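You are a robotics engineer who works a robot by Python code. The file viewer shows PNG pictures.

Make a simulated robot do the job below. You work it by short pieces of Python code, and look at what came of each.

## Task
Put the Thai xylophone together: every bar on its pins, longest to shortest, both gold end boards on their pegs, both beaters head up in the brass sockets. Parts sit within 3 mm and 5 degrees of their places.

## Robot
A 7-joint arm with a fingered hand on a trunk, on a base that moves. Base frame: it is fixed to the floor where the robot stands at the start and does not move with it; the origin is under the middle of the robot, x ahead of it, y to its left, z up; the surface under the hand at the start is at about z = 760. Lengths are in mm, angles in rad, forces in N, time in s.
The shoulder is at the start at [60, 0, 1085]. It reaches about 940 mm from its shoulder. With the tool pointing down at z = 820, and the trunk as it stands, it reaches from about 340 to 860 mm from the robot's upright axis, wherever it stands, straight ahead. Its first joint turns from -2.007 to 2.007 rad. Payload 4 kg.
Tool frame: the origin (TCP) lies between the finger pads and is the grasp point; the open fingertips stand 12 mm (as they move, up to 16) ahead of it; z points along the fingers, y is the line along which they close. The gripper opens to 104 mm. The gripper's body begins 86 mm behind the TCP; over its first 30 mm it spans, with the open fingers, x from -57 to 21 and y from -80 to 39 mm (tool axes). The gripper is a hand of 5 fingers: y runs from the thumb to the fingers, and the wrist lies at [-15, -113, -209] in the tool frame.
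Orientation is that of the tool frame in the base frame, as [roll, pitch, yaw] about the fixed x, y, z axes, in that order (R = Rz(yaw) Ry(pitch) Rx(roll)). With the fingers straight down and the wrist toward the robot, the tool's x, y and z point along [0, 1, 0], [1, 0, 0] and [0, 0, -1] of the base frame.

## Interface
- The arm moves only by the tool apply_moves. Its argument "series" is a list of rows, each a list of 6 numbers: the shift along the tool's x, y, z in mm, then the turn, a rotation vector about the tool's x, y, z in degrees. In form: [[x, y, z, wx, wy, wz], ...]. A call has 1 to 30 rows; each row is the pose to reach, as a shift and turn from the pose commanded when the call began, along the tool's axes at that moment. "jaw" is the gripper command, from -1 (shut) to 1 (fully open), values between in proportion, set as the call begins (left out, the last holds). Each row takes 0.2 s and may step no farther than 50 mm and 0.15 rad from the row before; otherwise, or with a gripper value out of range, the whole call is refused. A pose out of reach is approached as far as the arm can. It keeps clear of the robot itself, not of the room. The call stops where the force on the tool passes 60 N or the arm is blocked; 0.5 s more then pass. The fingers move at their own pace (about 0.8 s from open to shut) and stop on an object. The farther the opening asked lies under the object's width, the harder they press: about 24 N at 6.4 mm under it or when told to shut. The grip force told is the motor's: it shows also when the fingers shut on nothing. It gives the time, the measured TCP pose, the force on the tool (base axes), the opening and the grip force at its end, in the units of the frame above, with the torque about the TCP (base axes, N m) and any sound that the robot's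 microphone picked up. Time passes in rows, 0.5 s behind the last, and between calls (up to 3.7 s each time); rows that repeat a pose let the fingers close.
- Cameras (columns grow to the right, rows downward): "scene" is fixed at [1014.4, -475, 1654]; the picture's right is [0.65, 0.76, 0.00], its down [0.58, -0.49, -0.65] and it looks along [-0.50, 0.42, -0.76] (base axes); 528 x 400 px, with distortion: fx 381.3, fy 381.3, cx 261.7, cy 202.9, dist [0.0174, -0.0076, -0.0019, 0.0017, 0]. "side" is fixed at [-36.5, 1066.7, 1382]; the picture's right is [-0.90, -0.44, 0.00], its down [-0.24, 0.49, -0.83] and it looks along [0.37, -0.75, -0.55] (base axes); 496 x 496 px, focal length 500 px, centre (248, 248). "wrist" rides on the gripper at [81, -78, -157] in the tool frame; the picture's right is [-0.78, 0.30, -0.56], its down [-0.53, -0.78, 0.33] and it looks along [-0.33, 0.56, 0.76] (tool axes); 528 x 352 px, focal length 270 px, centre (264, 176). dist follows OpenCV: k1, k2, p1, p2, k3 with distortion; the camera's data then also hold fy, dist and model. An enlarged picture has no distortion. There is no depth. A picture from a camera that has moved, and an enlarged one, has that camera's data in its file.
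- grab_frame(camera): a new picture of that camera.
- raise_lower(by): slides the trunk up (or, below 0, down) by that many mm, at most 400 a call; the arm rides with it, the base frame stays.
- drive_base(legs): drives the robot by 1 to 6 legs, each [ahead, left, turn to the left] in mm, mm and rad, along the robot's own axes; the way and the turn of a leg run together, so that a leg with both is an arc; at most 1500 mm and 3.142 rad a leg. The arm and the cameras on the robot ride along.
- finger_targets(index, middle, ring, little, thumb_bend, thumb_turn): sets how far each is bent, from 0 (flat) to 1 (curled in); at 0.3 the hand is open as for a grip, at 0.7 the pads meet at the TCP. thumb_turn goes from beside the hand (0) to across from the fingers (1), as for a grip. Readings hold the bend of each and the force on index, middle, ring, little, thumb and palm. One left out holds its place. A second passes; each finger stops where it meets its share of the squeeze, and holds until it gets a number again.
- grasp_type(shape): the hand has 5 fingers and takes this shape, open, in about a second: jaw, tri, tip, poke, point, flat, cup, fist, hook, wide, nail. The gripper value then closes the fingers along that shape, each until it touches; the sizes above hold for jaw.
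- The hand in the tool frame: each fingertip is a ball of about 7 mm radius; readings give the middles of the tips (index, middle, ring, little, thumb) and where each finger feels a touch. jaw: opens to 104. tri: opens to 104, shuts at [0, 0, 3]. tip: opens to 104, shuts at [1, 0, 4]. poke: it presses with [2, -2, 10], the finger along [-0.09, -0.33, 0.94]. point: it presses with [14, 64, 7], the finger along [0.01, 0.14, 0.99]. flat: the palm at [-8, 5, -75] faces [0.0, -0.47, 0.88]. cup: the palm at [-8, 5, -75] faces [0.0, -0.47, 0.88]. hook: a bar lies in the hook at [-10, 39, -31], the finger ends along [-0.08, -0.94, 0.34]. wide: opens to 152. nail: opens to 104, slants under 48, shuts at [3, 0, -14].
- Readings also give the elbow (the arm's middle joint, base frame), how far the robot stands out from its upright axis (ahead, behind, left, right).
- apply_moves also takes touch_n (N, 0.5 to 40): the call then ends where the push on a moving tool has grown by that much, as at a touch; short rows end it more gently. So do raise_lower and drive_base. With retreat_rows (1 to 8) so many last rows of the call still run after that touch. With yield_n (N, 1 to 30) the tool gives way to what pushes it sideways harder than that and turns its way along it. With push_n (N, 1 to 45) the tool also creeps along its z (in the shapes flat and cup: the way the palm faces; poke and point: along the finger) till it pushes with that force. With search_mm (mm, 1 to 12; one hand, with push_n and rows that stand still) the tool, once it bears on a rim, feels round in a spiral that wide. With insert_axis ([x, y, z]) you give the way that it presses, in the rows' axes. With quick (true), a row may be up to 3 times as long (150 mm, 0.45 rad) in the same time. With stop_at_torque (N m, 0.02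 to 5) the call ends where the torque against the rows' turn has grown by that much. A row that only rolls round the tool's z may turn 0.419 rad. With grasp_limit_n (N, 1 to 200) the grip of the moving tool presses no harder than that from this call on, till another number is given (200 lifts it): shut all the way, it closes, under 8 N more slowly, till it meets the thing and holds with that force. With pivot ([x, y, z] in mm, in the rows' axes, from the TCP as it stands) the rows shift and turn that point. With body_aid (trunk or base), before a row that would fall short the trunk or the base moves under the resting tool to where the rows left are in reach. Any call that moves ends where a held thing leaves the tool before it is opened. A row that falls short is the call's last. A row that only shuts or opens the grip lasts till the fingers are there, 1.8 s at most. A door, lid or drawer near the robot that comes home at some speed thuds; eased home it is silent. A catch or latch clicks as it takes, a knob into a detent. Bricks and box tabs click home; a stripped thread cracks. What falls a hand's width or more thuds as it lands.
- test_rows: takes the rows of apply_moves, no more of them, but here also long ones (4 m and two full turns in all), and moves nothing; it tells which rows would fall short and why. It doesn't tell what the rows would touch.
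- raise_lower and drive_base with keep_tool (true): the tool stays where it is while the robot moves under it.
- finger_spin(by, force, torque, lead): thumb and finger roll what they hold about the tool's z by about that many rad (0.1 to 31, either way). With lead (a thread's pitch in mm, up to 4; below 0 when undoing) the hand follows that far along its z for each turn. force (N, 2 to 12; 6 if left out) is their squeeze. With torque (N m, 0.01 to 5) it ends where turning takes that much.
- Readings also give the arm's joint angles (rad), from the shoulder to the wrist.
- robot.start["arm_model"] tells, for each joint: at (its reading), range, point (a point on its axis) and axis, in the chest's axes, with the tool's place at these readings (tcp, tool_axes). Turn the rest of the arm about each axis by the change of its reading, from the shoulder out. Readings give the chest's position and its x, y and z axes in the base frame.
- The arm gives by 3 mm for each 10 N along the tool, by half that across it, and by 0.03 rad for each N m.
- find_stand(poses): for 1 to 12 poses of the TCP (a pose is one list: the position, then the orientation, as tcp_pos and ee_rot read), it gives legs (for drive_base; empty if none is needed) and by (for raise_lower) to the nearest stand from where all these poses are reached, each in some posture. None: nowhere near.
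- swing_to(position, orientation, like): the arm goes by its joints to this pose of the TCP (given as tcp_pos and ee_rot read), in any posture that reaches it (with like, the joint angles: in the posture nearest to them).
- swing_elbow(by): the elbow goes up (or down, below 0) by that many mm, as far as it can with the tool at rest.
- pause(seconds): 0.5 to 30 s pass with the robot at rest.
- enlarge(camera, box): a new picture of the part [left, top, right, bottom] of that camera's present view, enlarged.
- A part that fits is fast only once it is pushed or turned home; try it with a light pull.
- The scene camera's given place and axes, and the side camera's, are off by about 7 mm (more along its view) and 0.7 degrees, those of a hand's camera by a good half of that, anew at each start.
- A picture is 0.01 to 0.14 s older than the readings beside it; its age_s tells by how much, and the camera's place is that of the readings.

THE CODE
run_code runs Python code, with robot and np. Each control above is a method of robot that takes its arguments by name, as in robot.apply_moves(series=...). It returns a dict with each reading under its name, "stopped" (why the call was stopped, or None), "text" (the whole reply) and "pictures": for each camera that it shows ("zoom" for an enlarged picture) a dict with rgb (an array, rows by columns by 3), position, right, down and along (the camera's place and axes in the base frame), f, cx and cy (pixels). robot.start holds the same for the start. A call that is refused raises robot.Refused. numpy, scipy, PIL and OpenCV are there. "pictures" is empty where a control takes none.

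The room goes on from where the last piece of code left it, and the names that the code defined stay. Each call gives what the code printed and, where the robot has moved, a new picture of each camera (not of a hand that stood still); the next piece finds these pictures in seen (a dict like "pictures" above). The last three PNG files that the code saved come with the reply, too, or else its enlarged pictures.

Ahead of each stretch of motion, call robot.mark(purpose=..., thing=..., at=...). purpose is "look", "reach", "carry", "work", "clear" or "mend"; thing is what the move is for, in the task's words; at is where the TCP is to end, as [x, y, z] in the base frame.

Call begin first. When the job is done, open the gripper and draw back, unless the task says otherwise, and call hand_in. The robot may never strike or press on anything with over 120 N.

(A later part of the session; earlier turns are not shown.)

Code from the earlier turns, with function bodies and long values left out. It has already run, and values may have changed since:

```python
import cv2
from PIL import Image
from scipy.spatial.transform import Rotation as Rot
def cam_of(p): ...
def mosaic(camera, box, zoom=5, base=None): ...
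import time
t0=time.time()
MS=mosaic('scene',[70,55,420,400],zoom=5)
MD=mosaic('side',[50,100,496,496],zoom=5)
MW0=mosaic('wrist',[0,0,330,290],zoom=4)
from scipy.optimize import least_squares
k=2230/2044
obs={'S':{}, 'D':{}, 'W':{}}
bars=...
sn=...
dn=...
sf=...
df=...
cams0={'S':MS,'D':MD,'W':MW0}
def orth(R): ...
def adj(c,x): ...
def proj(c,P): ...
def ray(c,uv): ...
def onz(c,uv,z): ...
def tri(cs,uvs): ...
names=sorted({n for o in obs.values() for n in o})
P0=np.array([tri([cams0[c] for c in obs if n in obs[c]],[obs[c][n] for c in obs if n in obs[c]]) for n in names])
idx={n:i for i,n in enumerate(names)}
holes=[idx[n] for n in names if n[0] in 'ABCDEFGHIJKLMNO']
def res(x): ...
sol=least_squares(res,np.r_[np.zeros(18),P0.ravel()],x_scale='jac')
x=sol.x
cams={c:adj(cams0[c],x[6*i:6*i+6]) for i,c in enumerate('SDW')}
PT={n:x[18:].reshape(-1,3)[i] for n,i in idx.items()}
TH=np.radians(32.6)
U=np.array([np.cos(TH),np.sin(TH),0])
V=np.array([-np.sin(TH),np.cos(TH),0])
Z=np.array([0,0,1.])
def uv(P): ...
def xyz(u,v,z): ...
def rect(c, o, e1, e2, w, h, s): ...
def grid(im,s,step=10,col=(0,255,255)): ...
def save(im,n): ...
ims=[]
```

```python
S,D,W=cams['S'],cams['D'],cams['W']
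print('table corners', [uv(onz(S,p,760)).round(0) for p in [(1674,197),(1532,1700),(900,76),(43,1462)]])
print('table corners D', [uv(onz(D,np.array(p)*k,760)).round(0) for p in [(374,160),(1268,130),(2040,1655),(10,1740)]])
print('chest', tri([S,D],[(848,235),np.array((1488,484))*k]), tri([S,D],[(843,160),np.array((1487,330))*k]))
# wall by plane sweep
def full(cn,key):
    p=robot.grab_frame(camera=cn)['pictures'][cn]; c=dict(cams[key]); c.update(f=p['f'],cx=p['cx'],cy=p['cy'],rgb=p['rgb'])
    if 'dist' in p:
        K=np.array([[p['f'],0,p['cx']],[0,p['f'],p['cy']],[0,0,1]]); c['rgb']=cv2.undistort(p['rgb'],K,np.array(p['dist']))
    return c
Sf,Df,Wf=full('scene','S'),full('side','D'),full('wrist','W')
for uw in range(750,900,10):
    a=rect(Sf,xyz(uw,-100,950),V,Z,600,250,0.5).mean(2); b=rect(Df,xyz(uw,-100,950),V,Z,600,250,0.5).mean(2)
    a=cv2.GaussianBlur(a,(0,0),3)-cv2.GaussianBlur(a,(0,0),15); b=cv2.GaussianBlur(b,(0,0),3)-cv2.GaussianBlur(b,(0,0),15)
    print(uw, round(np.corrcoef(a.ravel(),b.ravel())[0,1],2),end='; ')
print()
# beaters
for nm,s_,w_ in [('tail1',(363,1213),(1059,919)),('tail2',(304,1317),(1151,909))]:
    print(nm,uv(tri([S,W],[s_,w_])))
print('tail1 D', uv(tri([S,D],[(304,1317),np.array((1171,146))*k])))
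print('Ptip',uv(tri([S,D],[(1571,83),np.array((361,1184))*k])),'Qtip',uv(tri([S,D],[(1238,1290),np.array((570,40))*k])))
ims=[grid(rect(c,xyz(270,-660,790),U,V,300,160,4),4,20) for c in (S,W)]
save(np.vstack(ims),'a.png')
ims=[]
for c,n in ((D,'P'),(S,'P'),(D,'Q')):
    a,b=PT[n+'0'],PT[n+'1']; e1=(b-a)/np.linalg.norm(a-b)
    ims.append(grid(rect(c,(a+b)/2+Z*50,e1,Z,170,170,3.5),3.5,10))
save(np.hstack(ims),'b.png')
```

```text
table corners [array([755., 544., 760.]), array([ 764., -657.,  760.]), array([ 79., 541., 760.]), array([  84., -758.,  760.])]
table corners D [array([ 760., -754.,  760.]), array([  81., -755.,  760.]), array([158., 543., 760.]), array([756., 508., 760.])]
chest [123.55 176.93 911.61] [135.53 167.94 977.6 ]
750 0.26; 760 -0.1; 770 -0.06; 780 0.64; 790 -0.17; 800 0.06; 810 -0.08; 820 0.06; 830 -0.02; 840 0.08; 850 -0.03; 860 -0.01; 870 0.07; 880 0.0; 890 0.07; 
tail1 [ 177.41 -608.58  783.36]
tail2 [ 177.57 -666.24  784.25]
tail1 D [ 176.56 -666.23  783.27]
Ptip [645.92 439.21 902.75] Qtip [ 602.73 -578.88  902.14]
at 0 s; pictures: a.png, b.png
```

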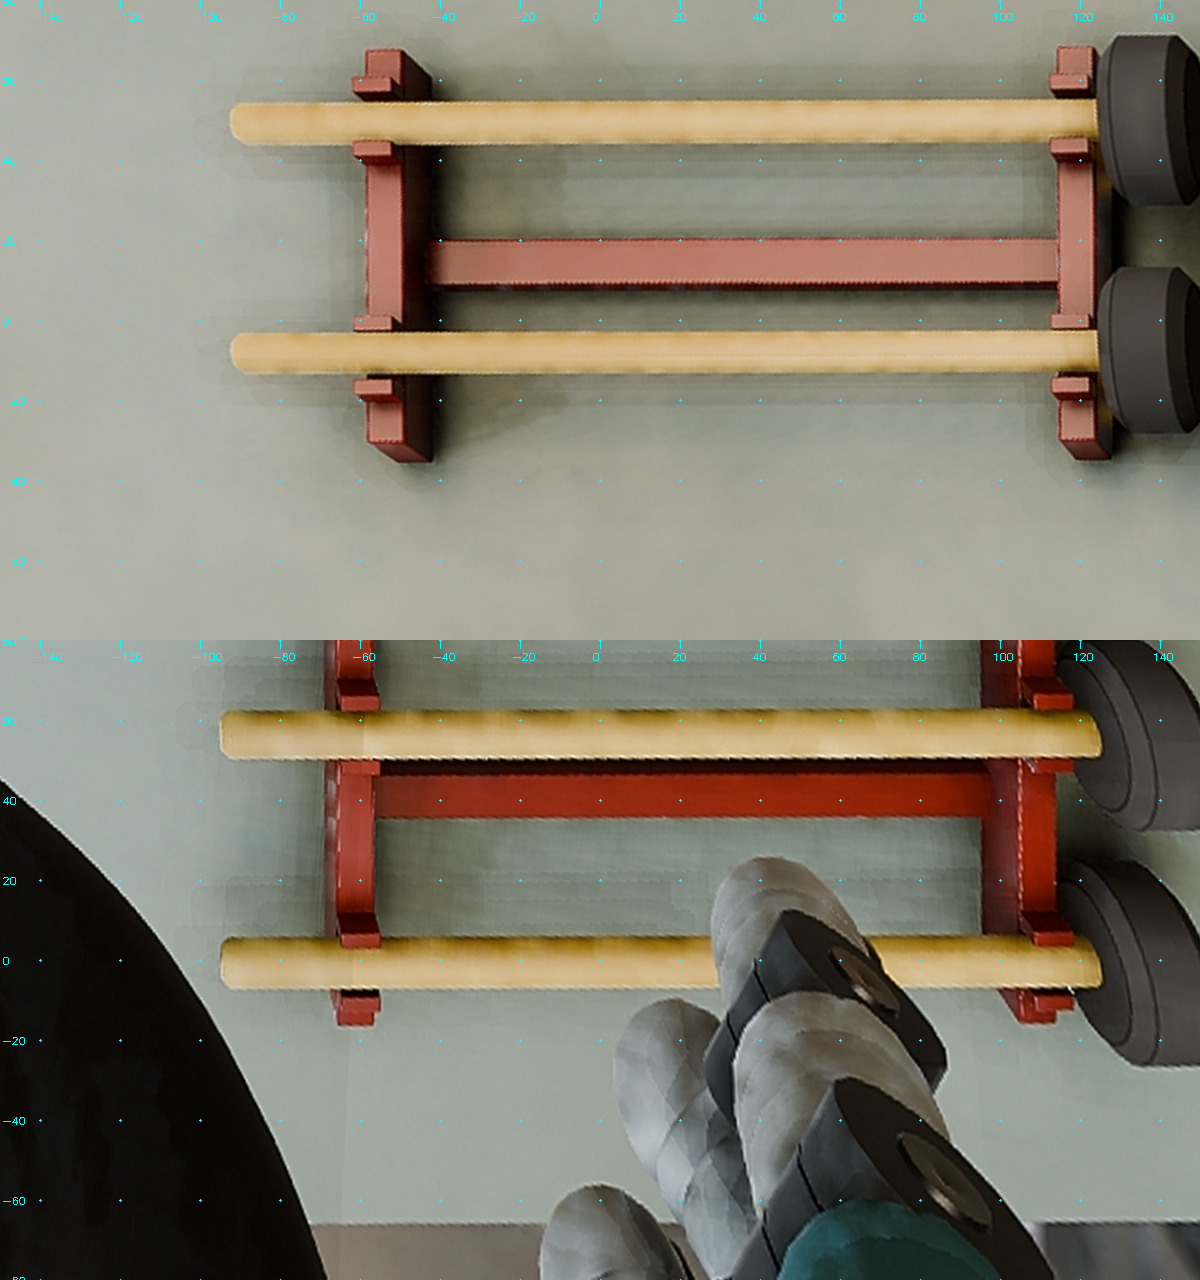

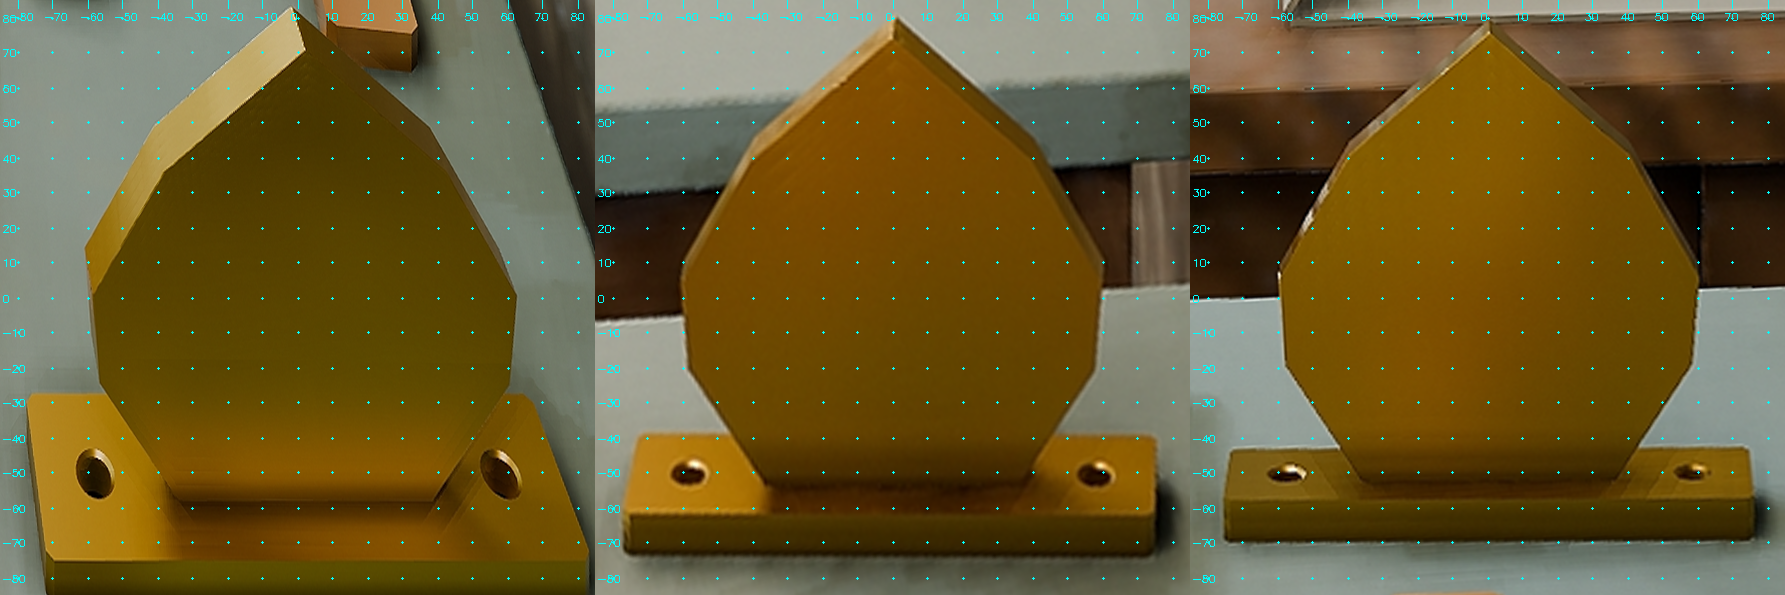

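```python
am=robot.start['arm_model']
q0=np.array(am['at']); AX=np.array(am['axis']); AX/=np.linalg.norm(AX,axis=1)[:,None]; PN=np.array(am['point']); RNG=np.array(am['range'])
T0=np.eye(4); T0[:3,:3]=orth(np.array(am['tool_axes']).T); T0[:3,3]=am['tcp']
def fk(q,all=False):
    T=np.eye(4); pts=[];axs=[]
    for i in range(7):
        pts.append(T[:3,:3]@PN[i]+T[:3,3]); axs.append(T[:3,:3]@AX[i])
        R=Rot.from_rotvec(AX[i]*(q[i]-q0[i])).as_matrix(); M=np.eye(4); M[:3,:3]=R; M[:3,3]=PN[i]-R@PN[i]; T=T@M
    T=T@T0
    return (T,np.array(pts),np.array(axs)) if all else T
def ikstep(q,p,R,n=30,pull=0.0,qref=None):
    q=q.copy()
    for _ in range(n):
        T,pts,axs=fk(q,True)
        e=np.r_[(p-T[:3,3])/300,Rot.from_matrix(R@T[:3,:3].T).as_rotvec()]
        J=np.vstack([np.cross(axs,T[:3,3]-pts).T/300,axs.T])
        Ji=J.T@np.linalg.inv(J@J.T+1e-4*np.eye(6))
        dq=Ji@e
        if pull:
            mid=RNG.mean(1); half=(RNG[:,1]-RNG[:,0])/2
            g=-((q-mid)/half)**5
            dq+=(np.eye(7)-Ji@J)@g*pull
        q=np.clip(q+np.clip(dq,-.2,.2),RNG[:,0],RNG[:,1])
        if np.linalg.norm(e)<1e-4 and not pull: break
    return q,np.linalg.norm(e[:3])*300
def Rdown(yaw):
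    # tool y along table angle yaw (deg; 0 = U, 90 = V)
    a=np.radians(yaw); y=np.cos(a)*U+np.sin(a)*V; z=-Z; return np.array([np.cross(y,z),y,z]).T
def chest(ub,vb,head,zc=1084.6):
    a=TH+np.radians(head); Rc=Rot.from_euler('z',a).as_matrix(); return xyz(ub,vb,zc),Rc
order='MFECNILBGKHADOJ'
slots={i:np.array([240.1-1.6*i/14,-386.7+40.02*i]) for i in range(15)}
def simulate(ub,vb,head,py,zc=1084.6,verbose=True):
    pc,Rc=chest(ub,vb,head,zc); q=q0.copy()
    T=fk(q); cur=(uv(pc+Rc@T[:3,3]),np.degrees(np.arctan2((Rc@T[:3,1])@V,(Rc@T[:3,1])@U)))
    for j,n in enumerate(order):
        m=uv((PT[n+'0']+PT[n+'1'])/2); s=slots[14-j]
        out=[]
        for tgt in [(np.r_[m[:2],900],0 if n!='A' else py),(np.r_[m[:2],770],0 if n!='A' else py),(np.r_[m[:2],900],0 if n!='A' else py),(np.r_[s,900],py),(np.r_[s,870],py)]:
            for t in np.linspace(0,1,12)[1:]:
                p=cur[0]+(tgt[0]-cur[0])*t; y=cur[1]+(tgt[1]-cur[1])*t
                q,e=ikstep(q,Rc.T@(xyz(*p)-pc),Rc.T@Rdown(y),n=6,pull=0.05)
            cur=tgt; out.append((q.copy(),e,fk(q,True)[1][3][2]+zc))
        if verbose: print(n,out[1][0],'e%.0f el%.0f'%out[1][1:],'|',out[4][0],'e%.0f el%.0f'%out[4][1:])
for py in (-90,90):
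    print(py); simulate(-90,-90,0,py)
```

```text
-90
M [ 0.27  1.27 -0.52  1.1  -1.66 -0.65  1.66] e0 el1190 | [-1.38  2.17 -2.4   1.48 -1.89 -2.01  3.  ] e104 el888
F [-0.64  1.74 -1.63  0.46 -1.59 -0.81  3.  ] e15 el1025 | [-1.38  2.24 -2.39  1.65 -1.89 -2.01  3.  ] e94 el866
E [-1.04  1.64 -1.35  1.16 -1.47 -0.7   2.95] e0 el1059 | [-1.38  2.31 -2.37  1.81 -1.87 -2.01  3.  ] e82 el849
C [-1.56  1.56 -1.25  1.65 -1.45 -0.61  2.98] e0 el1088 | [-1.38  2.36 -2.33  1.96 -1.85 -2.01  3.  ] e68 el836
N [ 0.08  1.56 -1.25  1.48 -0.94 -1.31  1.39] e0 el1088 | [-1.37  2.4  -2.27  2.09 -1.81 -2.01  3.  ] e53 el827
I [-0.59  1.57 -1.25  1.33 -1.08 -0.83  2.11] e0 el1087 | [-1.36  2.42 -2.21  2.2  -1.75 -2.01  3.  ] e40 el821
L [-0.11  1.63 -1.29  0.85 -1.17 -0.89  2.15] e0 el1066 | [-1.32  2.44 -2.15  2.29 -1.69 -2.01  3.  ] e31 el818
B [-1.14  1.81 -1.8   0.69 -1.59 -0.96  3.  ] e28 el1001 | [-1.29  2.4  -2.06  2.35 -1.64 -1.94  3.  ] e29 el825
G [-0.91  1.55 -1.24  1.75 -0.91 -0.88  1.98] e0 el1093 | [-1.25  2.3  -1.93  2.38 -1.62 -1.76  3.  ] e25 el853
K [-0.29  1.54 -1.23  1.61 -0.9  -1.15  1.56] e0 el1095 | [-1.17  2.15 -1.82  2.4  -1.6  -1.56  3.  ] e21 el893
H [-0.85  1.54 -1.21  2.02 -0.75 -1.07  1.66] e0 el1097 | [-1.07  1.97 -1.72  2.39 -1.58 -1.35  3.  ] e17 el947
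A [-0.92  1.41 -2.11  0.03 -1.72 -2.01  3.  ] e267 el1142 | [-0.93  1.79 -1.64  2.37 -1.57 -1.13  3.  ] e12 el1010
D [-1.3   1.49 -1.18  1.6  -1.35 -0.57  2.67] e0 el1114 | [-0.78  1.61 -1.56  2.33 -1.56 -0.94  3.  ] e6 el1073
O [ 0.63  1.62 -1.18  0.6  -1.21 -1.14  1.71] e0 el1069 | [-0.62  1.44 -1.49  2.28 -1.55 -0.78  3.  ] e1 el1131
J [-0.54  1.52 -1.13  1.06 -1.4  -0.67  2.42] e0 el1101 | [-0.46  1.35 -1.43  2.21 -1.54 -0.69  2.92] e0 el1163
90
M [ 0.27  1.27 -0.52  1.1  -1.66 -0.65  1.66] e0 el1190 | [-0.77  0.52 -0.33  2.19 -1.66 -0.71  0.78] e0 el1389
F [-0.64  1.74 -1.63  0.46 -1.6  -0.81  3.  ] e15 el1026 | [-1.28  0.82 -1.07  2.24 -1.46 -1.24  0.69] e0 el1323
E [-1.02  1.59 -1.26  1.16 -1.56 -0.64  2.94] e0 el1079 | [-1.13  0.76 -1.03  2.28 -1.55 -1.23  0.59] e0 el1339
C [-1.53  1.47 -1.17  1.65 -1.53 -0.52  2.97] e0 el1119 | [-1.03  0.78 -1.06  2.3  -1.61 -1.29  0.49] e0 el1335
N [ 0.24  1.29 -0.88  1.48 -1.23 -1.03  1.23] e0 el1183 | [-0.69  0.6  -0.81  2.3  -1.8  -1.12  0.43] e0 el1373
I [-0.43  1.3  -0.83  1.33 -1.35 -0.54  1.94] e0 el1179 | [-0.6   0.64 -0.87  2.29 -1.86 -1.2   0.35] e0 el1365
L [-0.05  1.49 -0.96  0.85 -1.47 -0.74  2.1 ] e0 el1112 | [-0.51  0.7  -0.93  2.26 -1.91 -1.28  0.27] e0 el1353
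B [-1.14  1.81 -1.8   0.69 -1.59 -0.96  3.  ] e28 el1001 | [-0.49  0.86 -1.09  2.21 -1.89 -1.47  0.15] e0 el1314
G [-0.71  1.2  -0.85  1.75 -0.97 -0.55  1.61] e0 el1213 | [-0.22  0.73 -0.89  2.15 -2.06 -1.34  0.17] e0 el1345
K [-0.06  1.19 -0.77  1.61 -1.16 -0.79  1.3 ] e0 el1216 | [-0.09  0.76 -0.88  2.08 -2.12 -1.38  0.13] e0 el1338
H [-0.54  1.08 -0.77  2.02 -0.76 -0.69  1.15] e0 el1251 | [ 0.02  0.8  -0.87  2.   -2.17 -1.42  0.1 ] e0 el1328
A [-1.08  1.05 -0.35  1.55 -1.5  -0.64  1.1 ] e0 el1260 | [ 0.11  0.86 -0.89  1.9  -2.18 -1.49  0.06] e0 el1312
D [-1.21  1.32 -0.98  1.6  -1.47 -0.38  2.6 ] e0 el1171 | [ 0.17  0.95 -0.94  1.8  -2.17 -1.58  0.01] e0 el1288
O [ 0.68  1.54 -0.87  0.6  -1.51 -1.05  1.69] e0 el1097 | [ 0.31  0.96 -0.87  1.68 -2.23 -1.59  0.04] e0 el1285
J [-0.5   1.45 -0.98  1.06 -1.53 -0.59  2.4 ] e0 el1126 | [ 0.39  1.03 -0.89  1.55 -2.23 -1.66  0.02] e0 el1265
at 0 s; pictures: none, as the robot has not moved
```

```python
def mirror(c):
    M=np.diag([1,-1,1.]); d=dict(c); d['pos']=M@c['pos']; d['R']=c['R']@M; return d
Sm=mirror(S)
print('front plate', tri([S,Sm],[(577,345),(806,237)]), tri([S,Sm],[(579,363),(808,254)]))
print('side plate', tri([D,Sm],[np.array((1546,422))*k,(462,348)]), tri([D,Sm],[np.array((1541,450))*k,(464,367)]))
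print('corner bottom', tri([S,Sm],[(505,410),(846,245)]))
def pose(p,R): return list(map(float,p))+list(map(float,Rot.from_matrix(R).as_euler('xyz')))
def pk(n,z=770): 
    m=uv((PT[n+'0']+PT[n+'1'])/2); return pose(xyz(m[0],m[1],z),Rdown(0 if n not in 'APQ' else 90))
def pl(i,z=868): return pose(xyz(*slots[i],z),Rdown(90))
for ps in ([pk(n) for n in 'MFLBAO']+[pl(i) for i in (14,11,9,7,4,0)], [pk(n) for n in 'MFLBA']+[pl(i) for i in (14,11,9,7,6,4,2)], [pl(i) for i in (14,12,11,10,9,8,7,4,0)]):
    r=robot.find_stand(poses=ps); print(r['text'])
```

```text
front plate [210.15 -80.63 998.3 ] [209.86 -81.35 985.91]
side plate [107.45 110.36 929.47] [107.21 112.03 916.07]
corner bottom [ 191.42 -123.63  963.52]
legs: []
by: -100.0
legs: []
by: -100.0
legs: [[0.0, -75.0, 0.0]]
by: 0.0
at 0 s; pictures: scene, wrist, side
```

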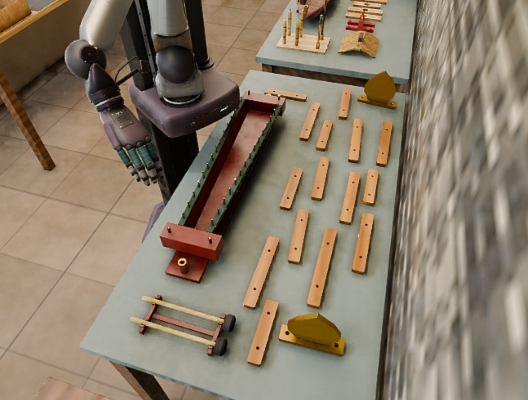

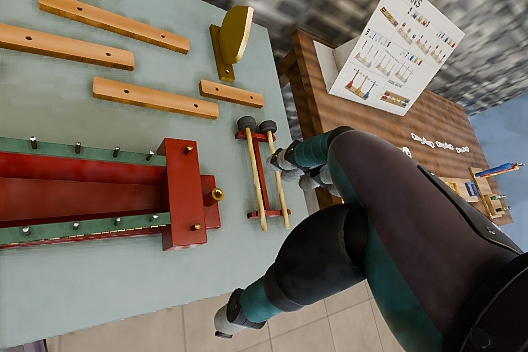

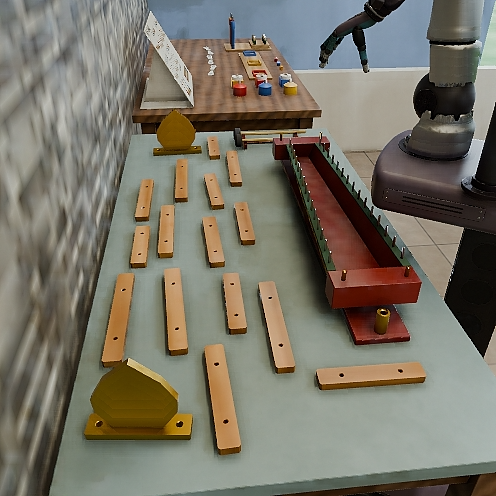

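```python
for z in (905,915):
    print(z,[onz(S,p,z).round(0) for p in [(497,410),(600,378),(720,330),(800,283),(846,240),(400,325),(318,245)]],[onz(D,np.array(p)*k,z).round(0) for p in [(1490,487),(1700,537),(2000,605)]])
for z in (960,975):
    print(z,[onz(S,p,z).round(0) for p in [(485,305),(845,160),(720,68),(300,150)]],[onz(D,np.array(p)*k,z).round(0) for p in [(1495,320),(1540,205),(1650,135)]])
ims=[grid(rect(c,np.array([0,0,950.]),np.array([0,-1.,0]),np.array([1.,0,0]),500,440,1.6),1.6,50) for c in (S,D)]
save(np.hstack(ims),'a.png')
```

```text
905 [array([119., -98., 905.]), array([134., -32., 905.]), array([143.,  55., 905.]), array([136., 125., 905.]), array([117., 178., 905.]), array([   3., -100.,  905.]), array([-112.,  -98.,  905.])] [array([125., 169., 905.]), array([ 36., 172., 905.]), array([-81., 174., 905.])]
915 [array([ 131., -103.,  915.]), array([146., -38., 915.]), array([154.,  47., 915.]), array([147., 117., 915.]), array([129., 169., 915.]), array([  17., -105.,  915.]), array([ -97., -103.,  915.])] [array([122., 188., 915.]), array([ 35., 191., 915.]), array([-80., 192., 915.])]
960 [array([ 93., -79., 960.]), array([110., 186., 960.]), array([-40., 191., 960.]), array([-137.,  -83.,  960.])] [array([144., 121., 960.]), array([158., -21., 960.]), array([ 130., -144.,  960.])]
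975 [array([113., -87., 975.]), array([129., 172., 975.]), array([-17., 177., 975.]), array([-112.,  -92.,  975.])] [array([137., 155., 975.]), array([151.,  18., 975.]), array([ 124., -101.,  975.])]
at 0 s; pictures: a.png
```

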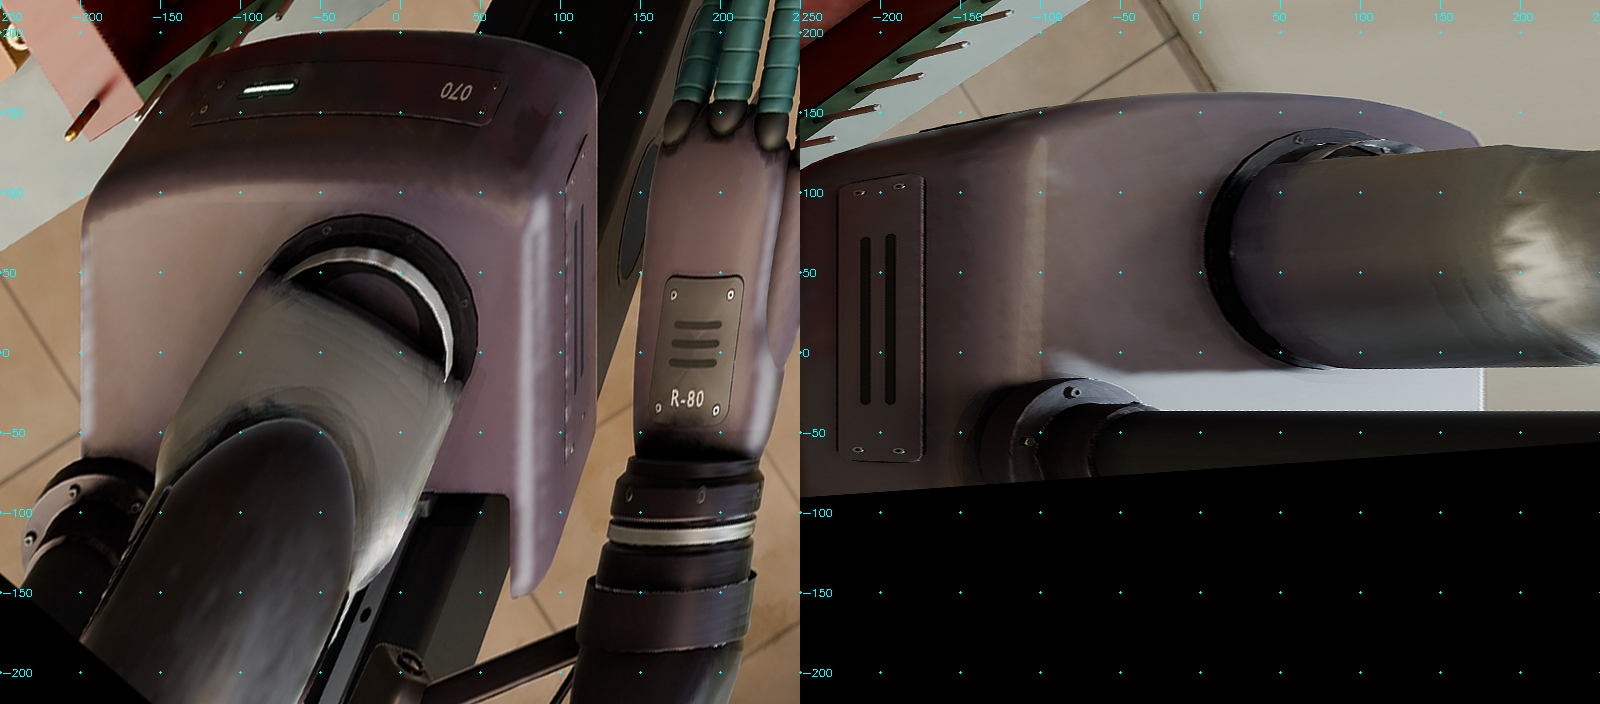

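```python
rng=np.random.default_rng(0)
def family(p,R,ub,vb,head=0,zc=1084.6,n=60):
    pc,Rc=chest(ub,vb,head,zc); out=[]
    for _ in range(n):
        q=RNG[:,0]+rng.random(7)*(RNG[:,1]-RNG[:,0]); q[1]=abs(q[1])*0.6
        q,e=ikstep(q,Rc.T@(p-pc),Rc.T@R,n=40)
        T,pts,_=fk(q,True)
        if e<0.5: out.append(np.r_[q,pts[3][2]+zc,uv(pc+Rc@pts[3])[:2]])
    return np.array(sorted(out,key=lambda a:a[2]))
for n in 'BFC':
    m=uv((PT[n+'0']+PT[n+'1'])/2)
    f=family(xyz(m[0],m[1],770),Rdown(0),-75,-40,n=120); f=f[(f[:,5]<0)]; print(n);print(f[::max(1,len(f)//10)])
```

```text
B
[[  -1.05    2.2    -2.57    1.03   -0.81   -1.3    -2.6   879.58  124.92  206.43]
 [  -1.05    2.2    -2.57    1.03   -0.81   -1.3    -2.6   879.58  124.92  206.43]
 [  -1.29    1.64   -1.34    1.03   -1.85   -0.72   -2.77 1059.55   82.26  295.16]
 [  -1.1     1.34   -0.69    1.03   -2.86   -0.47   -2.32 1163.85  138.25  264.32]
 [  -0.97    1.27   -0.4     1.03    2.86   -0.47   -1.99 1189.94  172.85  235.61]
 [  -0.63    1.25    0.29    1.03    1.92   -0.69   -1.56 1195.9   251.95  156.49]
 [  -0.44    1.35    0.71    1.03    1.52   -0.9    -1.52 1161.85  293.1   105.99]
 [  -0.37    1.42    0.9     1.03    1.35   -1.     -1.53 1136.72  307.09   85.41]
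 [  -0.32    1.5     1.07    1.03    1.2    -1.09   -1.57 1109.6   315.98   69.53]
 [  -0.28    1.6     1.26    1.03    1.04   -1.18   -1.62 1076.07  320.95   56.03]
 [  -0.33    2.05    2.12    1.03    0.28   -1.47   -1.99  922.28  277.34   61.81]]
F
[[  -0.56    2.07   -2.57    0.77   -0.62   -1.11   -2.96  918.03  245.45  123.19]
 [  -0.59    1.43   -0.67    0.77   -2.5    -0.47   -2.98 1133.83  272.71  152.42]
 [  -0.56    1.41   -0.58    0.77   -2.64   -0.45   -2.91 1140.71  277.06  143.77]
 [  -0.52    1.39   -0.46    0.77   -2.85   -0.43   -2.81 1148.93  283.31  130.54]
 [  -0.52    1.39   -0.45    0.77   -2.86   -0.43   -2.8  1149.37  283.7   129.69]
 [  -0.39    1.35   -0.11    0.77    2.84   -0.44   -2.5  1161.4   300.06   90.52]
 [  -0.18    1.39    0.46    0.77    2.01   -0.58   -2.17 1148.69  323.17   20.86]
 [  -0.05    1.48    0.86    0.77    1.58   -0.73   -2.11 1115.56  332.61  -21.09]
 [  -0.05    1.49    0.89    0.77    1.56   -0.74   -2.11 1113.09  332.93  -23.15]
 [  -0.02    1.54    1.03    0.77    1.42   -0.79   -2.12 1096.7   334.24  -34.68]
 [   0.02    1.62    1.25    0.77    1.22   -0.88   -2.15 1067.84  333.99  -47.92]
 [   0.04    1.78    1.64    0.77    0.89   -1.02   -2.24 1013.74  326.91  -54.57]
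 [   0.01    1.91    2.      0.77    0.59   -1.12   -2.36  967.37  314.24  -42.1 ]]
C
[[  -1.16    2.67   -2.57    1.82   -0.57   -1.6    -2.79  773.23   49.05  106.14]
 [  -1.64    2.05   -1.63    1.82   -1.03   -1.09    3.    922.42  -38.19  269.33]
 [  -1.64    1.87   -1.48    1.82   -1.12   -0.93    2.9   982.12  -39.01  293.85]
 [  -1.58    1.58   -1.26    1.82   -1.24   -0.66    2.75 1081.84  -19.65  310.  ]
 [  -1.19    1.05   -0.63    1.82   -0.45   -0.04    1.41 1259.92   96.12  241.71]
 [  -1.13    1.01   -0.54    1.82    0.86   -0.06    0.05 1270.49  110.65  228.5 ]
 [  -1.02    0.97   -0.41    1.82    1.26   -0.15   -0.43 1284.11  134.26  205.61]
 [  -0.81    0.92   -0.14    1.82    1.33   -0.32   -0.64 1297.86  176.33  160.69]
 [  -0.09    1.13    0.78    1.82    1.11   -0.94   -1.01 1234.61  299.5   -11.63]
 [   0.11    1.39    1.09    1.82    0.95   -1.22   -1.2  1147.84  326.61  -78.3 ]
 [   0.25    1.84    1.46    1.82    0.64   -1.55   -1.53  991.97  311.85 -122.1 ]
 [   0.24    2.14    1.7     1.82    0.38   -1.7    -1.8   894.95  270.07 -110.35]]
at 0 s; pictures: none, as the robot has not moved
```

```python
LOG=[]
def Rof(r): return Rot.from_euler('xyz',r['ee_rot']).as_matrix()
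last=robot.start
def upd(r):
    global last; last=r; LOG.append({k_:v for k_,v in r.items() if k_!='pictures'}); return r
def brief(r):
    R=Rof(r); y=R[:,1]
    print('t',r['time'],'stop',r['stopped'],'uvz',uv(r['tcp_pos']),'yaw %.2f'%np.degrees(np.arctan2(y@V,y@U)),'zax',(uv(R[:,2])*100).round(1),'F',uv(r['wrist_force']).round(1),'w',r['grip_width'],'gf',r['gripper_force'],'q',np.array(r['joint angles']),'elb',uv(r['elbow']).round(0), r.get('sound',''))
def leg_to(ub,vb,head):
    x,y,h=last['robot x, y, heading']; d=xyz(ub,vb,0)[:2]-np.array([x,y]); dh=TH+np.radians(head)-h
    d=np.array([[np.cos(h),np.sin(h)],[-np.sin(h),np.cos(h)]])@d
    if abs(dh)>1e-4:
        A=np.array([[np.sin(dh),-(1-np.cos(dh))],[1-np.cos(dh),np.sin(dh)]])/dh; d=np.linalg.solve(A,d)
    return [float(d[0]),float(d[1]),float(dh)]
def mid(n): return (PT[n+'0']+PT[n+'1'])/2
leg=leg_to(-55,55,0); print(leg)
robot.mark(purpose='reach',thing='longest bar',at=[float(a) for a in mid('M')])
r=upd(robot.drive_base(legs=[leg])); print(r['text']); brief(r)
```

```text
[-66.67137199554689, 38.182632969684754, 0.5719773361501514]
time: 2.1
tcp_pos: [360.4, -20.4, 1055.2]
ee_rot: [-3.139, 0.003, 2.141]
wrist_force: [0.3, -0.7, 0.1]
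torque: [0.02, -0.01, 0.04]
grip_width: 103.7
gripper_force: 0.0
shape: jaw
bend: [0.3, 0.3, 0.3, 0.3, 0.3, 0.97]
finger forces: [0.0, 0.0, 0.0, 0.1, 0.0, 0.0]
fingertips: [[5.4, 58.6, 3.2], [-10.5, 58.9, 4.2], [-28.0, 59.4, 0.2], [-43.1, 56.8, -19.6], [0.1, -59.3, 2.0]]
joint angles: [0.524, 0.082, -0.525, 2.005, -2.34, -0.876, 1.63]
elbow: [3.7, 52.1, 1431.7]
trunk travel left (down, up): [-665.0, 325.0]
robot x, y, heading: [-75.6, 15.6, 0.575]
stands out: [422.0, 276.0, 276.0, 331.0]
chest position: [-74.7, 18.5, 1085.6]
chest axes: [[0.8413, 0.5405, -0.0008], [-0.5405, 0.8413, 0.0001], [0.0007, 0.0003, 1.0]]
t 2.1 stop None uvz [ 292.63 -211.36 1055.2 ] yaw 0.07 zax [  -0.3   -0.3 -100. ] F [-0.1 -0.8  0.1] w 103.7 gf 0.0 q [ 0.52  0.08 -0.53  2.   -2.34 -0.88  1.63] elb [  31.   42. 1432.]
at 2 s; pictures: scene, wrist, side
```

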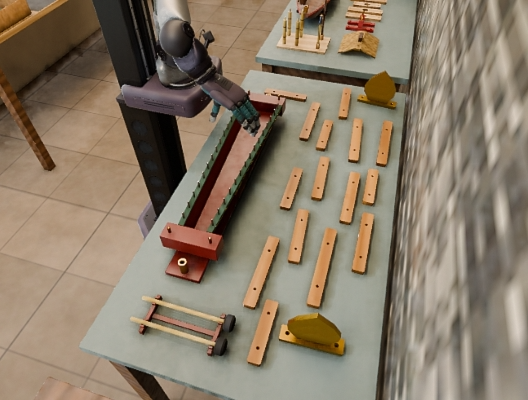

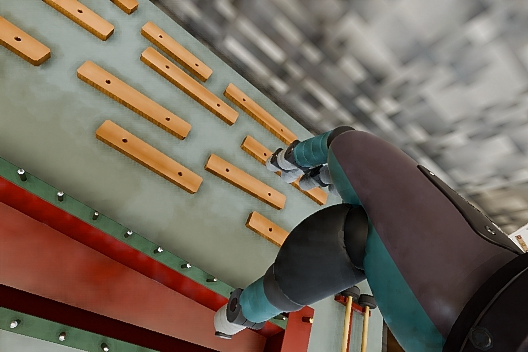

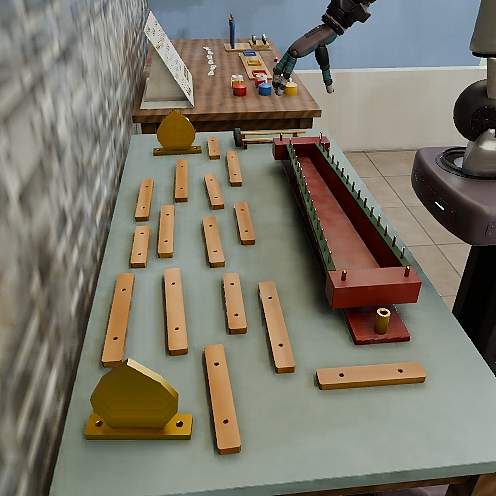

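```python
BASEC={'S':cam_of(robot.start['pictures']['scene']),'D':cam_of(robot.start['pictures']['side'])}
CN={'S':'scene','D':'side','W':'wrist'}
SZ={'S':(528,400),'D':(496,496),'W':(528,352)}
CAL={'S':x[0:6].copy(),'D':x[6:12].copy(),'W':np.zeros(6)}
def adjw(c,x):
    R=orth(c['R']); d=dict(c); d['pos']=c['pos']+R.T@x[:3]; d['R']=Rot.from_rotvec(x[3:6]).as_matrix().T@R; return d
def cal(key,c): return adjw(c,CAL['W']) if key=='W' else adj(c,CAL[key])
def frame(key):
    p=robot.grab_frame(camera=CN[key])['pictures'][CN[key]]; c=cam_of(p); c['rgb']=p['rgb']; c['key']=key; return c
def zoom_at(key,P,zoom=6,base=None):
    base=base or frame(key); u_,v_=proj(cal(key,base),P); Wd,Ht=SZ[key]; w=Wd/zoom;h=Ht/zoom
    l=min(max(u_-w/2,0),Wd-w); t=min(max(v_-h/2,0),Ht-h)
    p=robot.enlarge(camera=CN[key],box=[int(round(l)),int(round(t)),int(round(l+w)),int(round(t+h))])['pictures']['zoom']
    c=cam_of(p); c['rgb']=p['rgb']; c['key']=key; return c
def tips(r=None):
    r=r or last; return np.array(r['tcp_pos'])+np.array(r['fingertips'])@Rof(r).T
def draw_tips(c,r=None):
    cc=cal(c['key'],c); im=c['rgb'].copy()
    for p in tips(r):
        q=proj(cc,p); rad=7*cc['f']/np.linalg.norm(p-cc['pos']); cv2.circle(im,(int(q[0]*16),int(q[1]*16)),int(rad*16),(255,0,0),1,cv2.LINE_AA,4)
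    return im
def tile(ims,n=3):
    h=max(i.shape[0] for i in ims); w=max(i.shape[1] for i in ims); rows=(len(ims)+n-1)//n
    o=np.zeros((h*rows,w*min(n,len(ims)),3),np.uint8)
    for j,i in enumerate(ims): o[(j//n)*h:(j//n)*h+i.shape[0],(j%n)*w:(j%n)*w+i.shape[1]]=i
    return o
tp=tips(); ims=[]
for key in 'SDW':
    b=frame(key)
    for P in (tp[1],tp[4]): ims.append(draw_tips(zoom_at(key,P,6,b)))
save(tile([ims[i] for i in (0,2,4,1,3,5)]),'a.png')
MW1=mosaic('wrist',[0,0,400,352],zoom=4); MW1['key']='W'
```

```text
at 2 s; pictures: a.png
```

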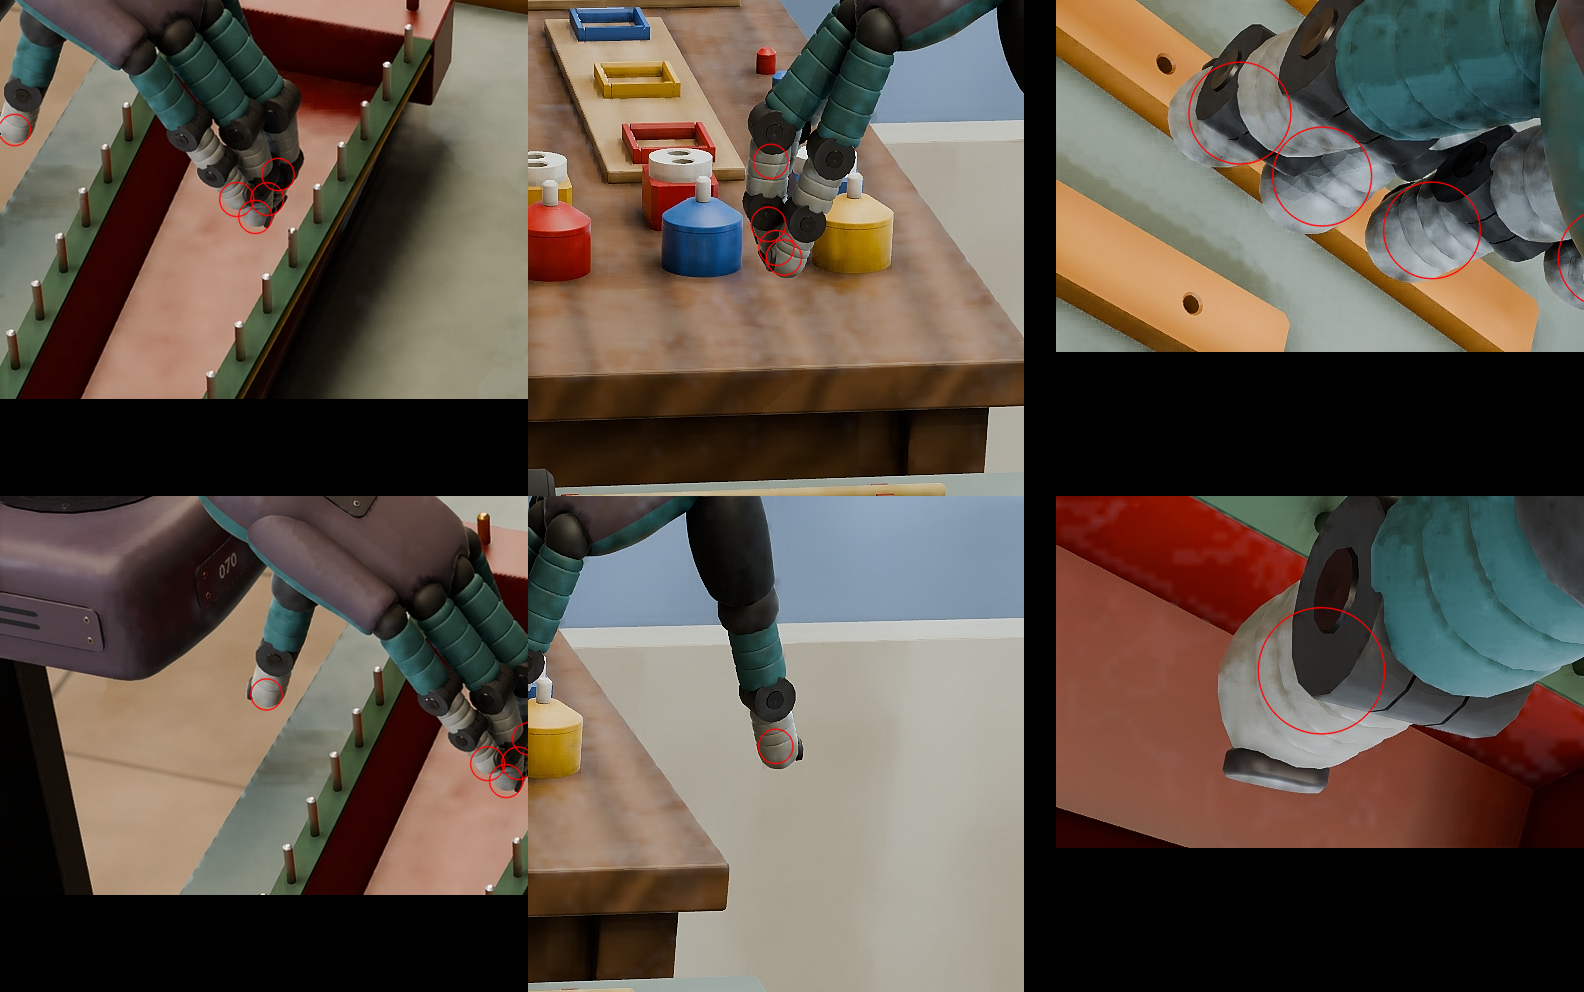

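```python
from scipy.ndimage import map_coordinates, gaussian_filter
from scipy.optimize import minimize
def circ(o,r,e1=U,e2=V,n=40):
    a=np.arange(n)*2*np.pi/n; return o+r*(np.cos(a)[:,None]*e1+np.sin(a)[:,None]*e2), -np.sin(a)[:,None]*e1+np.cos(a)[:,None]*e2
def seg(a,b,n=10):
    t=np.linspace(0,1,n)[:,None]; d=(b-a)/np.linalg.norm(b-a); return a+(b-a)*t, np.tile(d,(n,1))
def basis(nz):
    e1=np.cross(V,nz); 
    if np.linalg.norm(e1)<0.3: e1=np.cross(Z,nz)
    e1/=np.linalg.norm(e1); return e1,np.cross(nz,e1)
def m_hole(o,cpos,ro=4.25,ri=3.25,dep=1.0,nz=Z):
    e1,e2=basis(nz); a,ta=circ(o,ro,e1,e2); b,tb=circ(o-nz*dep,ri,e1,e2)
    t=((o-b)@nz)/((cpos-b)@nz); h=b+(cpos-b)*t[:,None]; vis=np.linalg.norm(h-o,axis=1)<ro
    return np.vstack([a,b[vis]]),np.vstack([ta,tb[vis]])
def m_pin(o,cpos,r=2.5,rt=1.25,dep=1.25,L=8):
    d=cpos-o; d[2]=0; d/=np.linalg.norm(d); s=np.cross(Z,d)
    a,ta=circ(o,rt,n=16); b,tb=circ(o-Z*dep,r,n=32)
    el=np.arctan2(cpos[2]-o[2],np.linalg.norm((cpos-o)[:2]))
    vis=((b-o)@d/r)*np.cos(el)+np.sin(el)*(r-rt)/dep>0
    l1=seg(o+s*r-Z*dep,o+s*r-Z*L,6); l2=seg(o-s*r-Z*dep,o-s*r-Z*L,6)
    return np.vstack([a,b[vis],l1[0],l2[0]]),np.vstack([ta,tb[vis],l1[1],l2[1]])
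def edgefit(cc,model,o,search,sig=0.9):
    P,Tg=model; q=proj(cc,P); t=proj(cc,P+Tg*0.1)-q; t/=np.linalg.norm(t,axis=1)[:,None]; n=np.c_[-t[:,1],t[:,0]]
    H,Wd=cc['rgb'].shape[:2]
    lo=np.floor(q.min(0)-search-6).astype(int); hi=np.ceil(q.max(0)+search+6).astype(int)
    if (q.min(0)<3).any() or q[:,0].max()>Wd-4 or q[:,1].max()>H-4: return None,0
    lo=np.maximum(lo,0); hi=np.minimum(hi,[Wd,H])
    im=np.sqrt(cc['rgb'][lo[1]:hi[1],lo[0]:hi[0]].astype(float)+10)
    gx=[gaussian_filter(im[...,j],sig,order=(0,1)) for j in range(3)]; gy=[gaussian_filter(im[...,j],sig,order=(1,0)) for j in range(3)]
    def sc(sh,order=1):
        p=q[None]+sh[:,None]-lo; co=[p[...,1],p[...,0]]; s=0
        for j in range(3): s=s+(map_coordinates(gx[j],co,order=order,mode='nearest')*n[:,0]+map_coordinates(gy[j],co,order=order,mode='nearest')*n[:,1])**2
        return (s**0.3).mean(1)
    g=np.arange(-search,search+.1,1.0); sh=np.stack(np.meshgrid(g,g),-1).reshape(-1,2); s=sc(sh); b=sh[s.argmax()]
    g=np.arange(-1,1.01,.125); sh=b+np.stack(np.meshgrid(g,g),-1).reshape(-1,2); s=sc(sh,3); b=sh[s.argmax()]
    return proj(cc,o)+b, s.max()
def model_for(n,o,cpos):
    if n[0] in 'nf': return m_pin(o,cpos)
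    if n[0]=='g': return m_pin(o,cpos,4.0,2.0,2.0,10)
    if n[0] in 'PQ': return m_hole(o,cpos,5.75,4.75,1.0)
    if n[0]=='s': 
        a=m_hole(o,cpos,7.0,5.75,1.2); b=circ(o,10.5); return np.vstack([a[0],b[0]]),np.vstack([a[1],b[1]])
    return m_hole(o,cpos)
def patch(cc,n,o,uv_,size=110,mm=9):
    s=cc['f']/np.linalg.norm(o-cc['pos']); hw=mm*s; kz=size/(2*hw)
    M=np.array([[kz,0,size/2-kz*uv_[0]],[0,kz,size/2-kz*uv_[1]]]); im=cv2.warpAffine(cc['rgb'],M,(size,size),flags=cv2.INTER_CUBIC)
    q=proj(cc,model_for(n,o,cc['pos'])[0])-proj(cc,o)
    for p in (q*kz+size/2)[::2]: im[int(np.clip(round(p[1]),0,size-1)),int(np.clip(round(p[0]),0,size-1))]=(0,255,255)
    cv2.putText(im,n,(2,12),0,0.45,(255,255,255),1); return im
for i in (12,13): 
    PT[f'n{i}']=PT['n11']+(PT['n14']-PT['n11'])*(i-11)/3
for n in PT:
    if n[0] in 'nf': PT[n]=PT[n].copy(); PT[n][2]=870.3
    if n[0]=='g': PT[n]=PT[n].copy(); PT[n][2]=865
MS['key']='S';MD['key']='D';MW0['key']='W'
CAL['W']=np.r_[orth(MW0['R'])@x[12:15], orth(MW0['R'])@x[15:18]]
VIEWS=[]
ims=[]
for c,ns in ((MS,list(obs['S'])),(MD,list(obs['D'])+['n12','n13']),(MW0,list(obs['W']))):
    cc=cal(c['key'],c); o={}
    for n in ns:
        p,s=edgefit(cc,model_for(n,PT[n],cc['pos']),PT[n],4)
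        if p is not None: o[n]=p; ims.append(patch(cc,n,PT[n],p,90))
    VIEWS.append(dict(cam={k_:v for k_,v in c.items() if k_!='rgb'},obs=o,grp=0))
save(tile(ims[::2],14),'a.png')
cc=cal('W',MW1); im=MW1['rgb'].copy()
for n,p in PT.items():
    q=proj(cc,p)
    if 0<q[0]<im.shape[1] and 0<q[1]<im.shape[0]: cv2.circle(im,(int(q[0]),int(q[1])),3,(0,255,255),-1); cv2.putText(im,n,(int(q[0])+12,int(q[1])),0,0.7,(0,255,255),2)
save(cv2.resize(im,None,fx=.7,fy=.7,interpolation=cv2.INTER_AREA),'b.png')
```

```text
at 2 s; pictures: a.png, b.png
```

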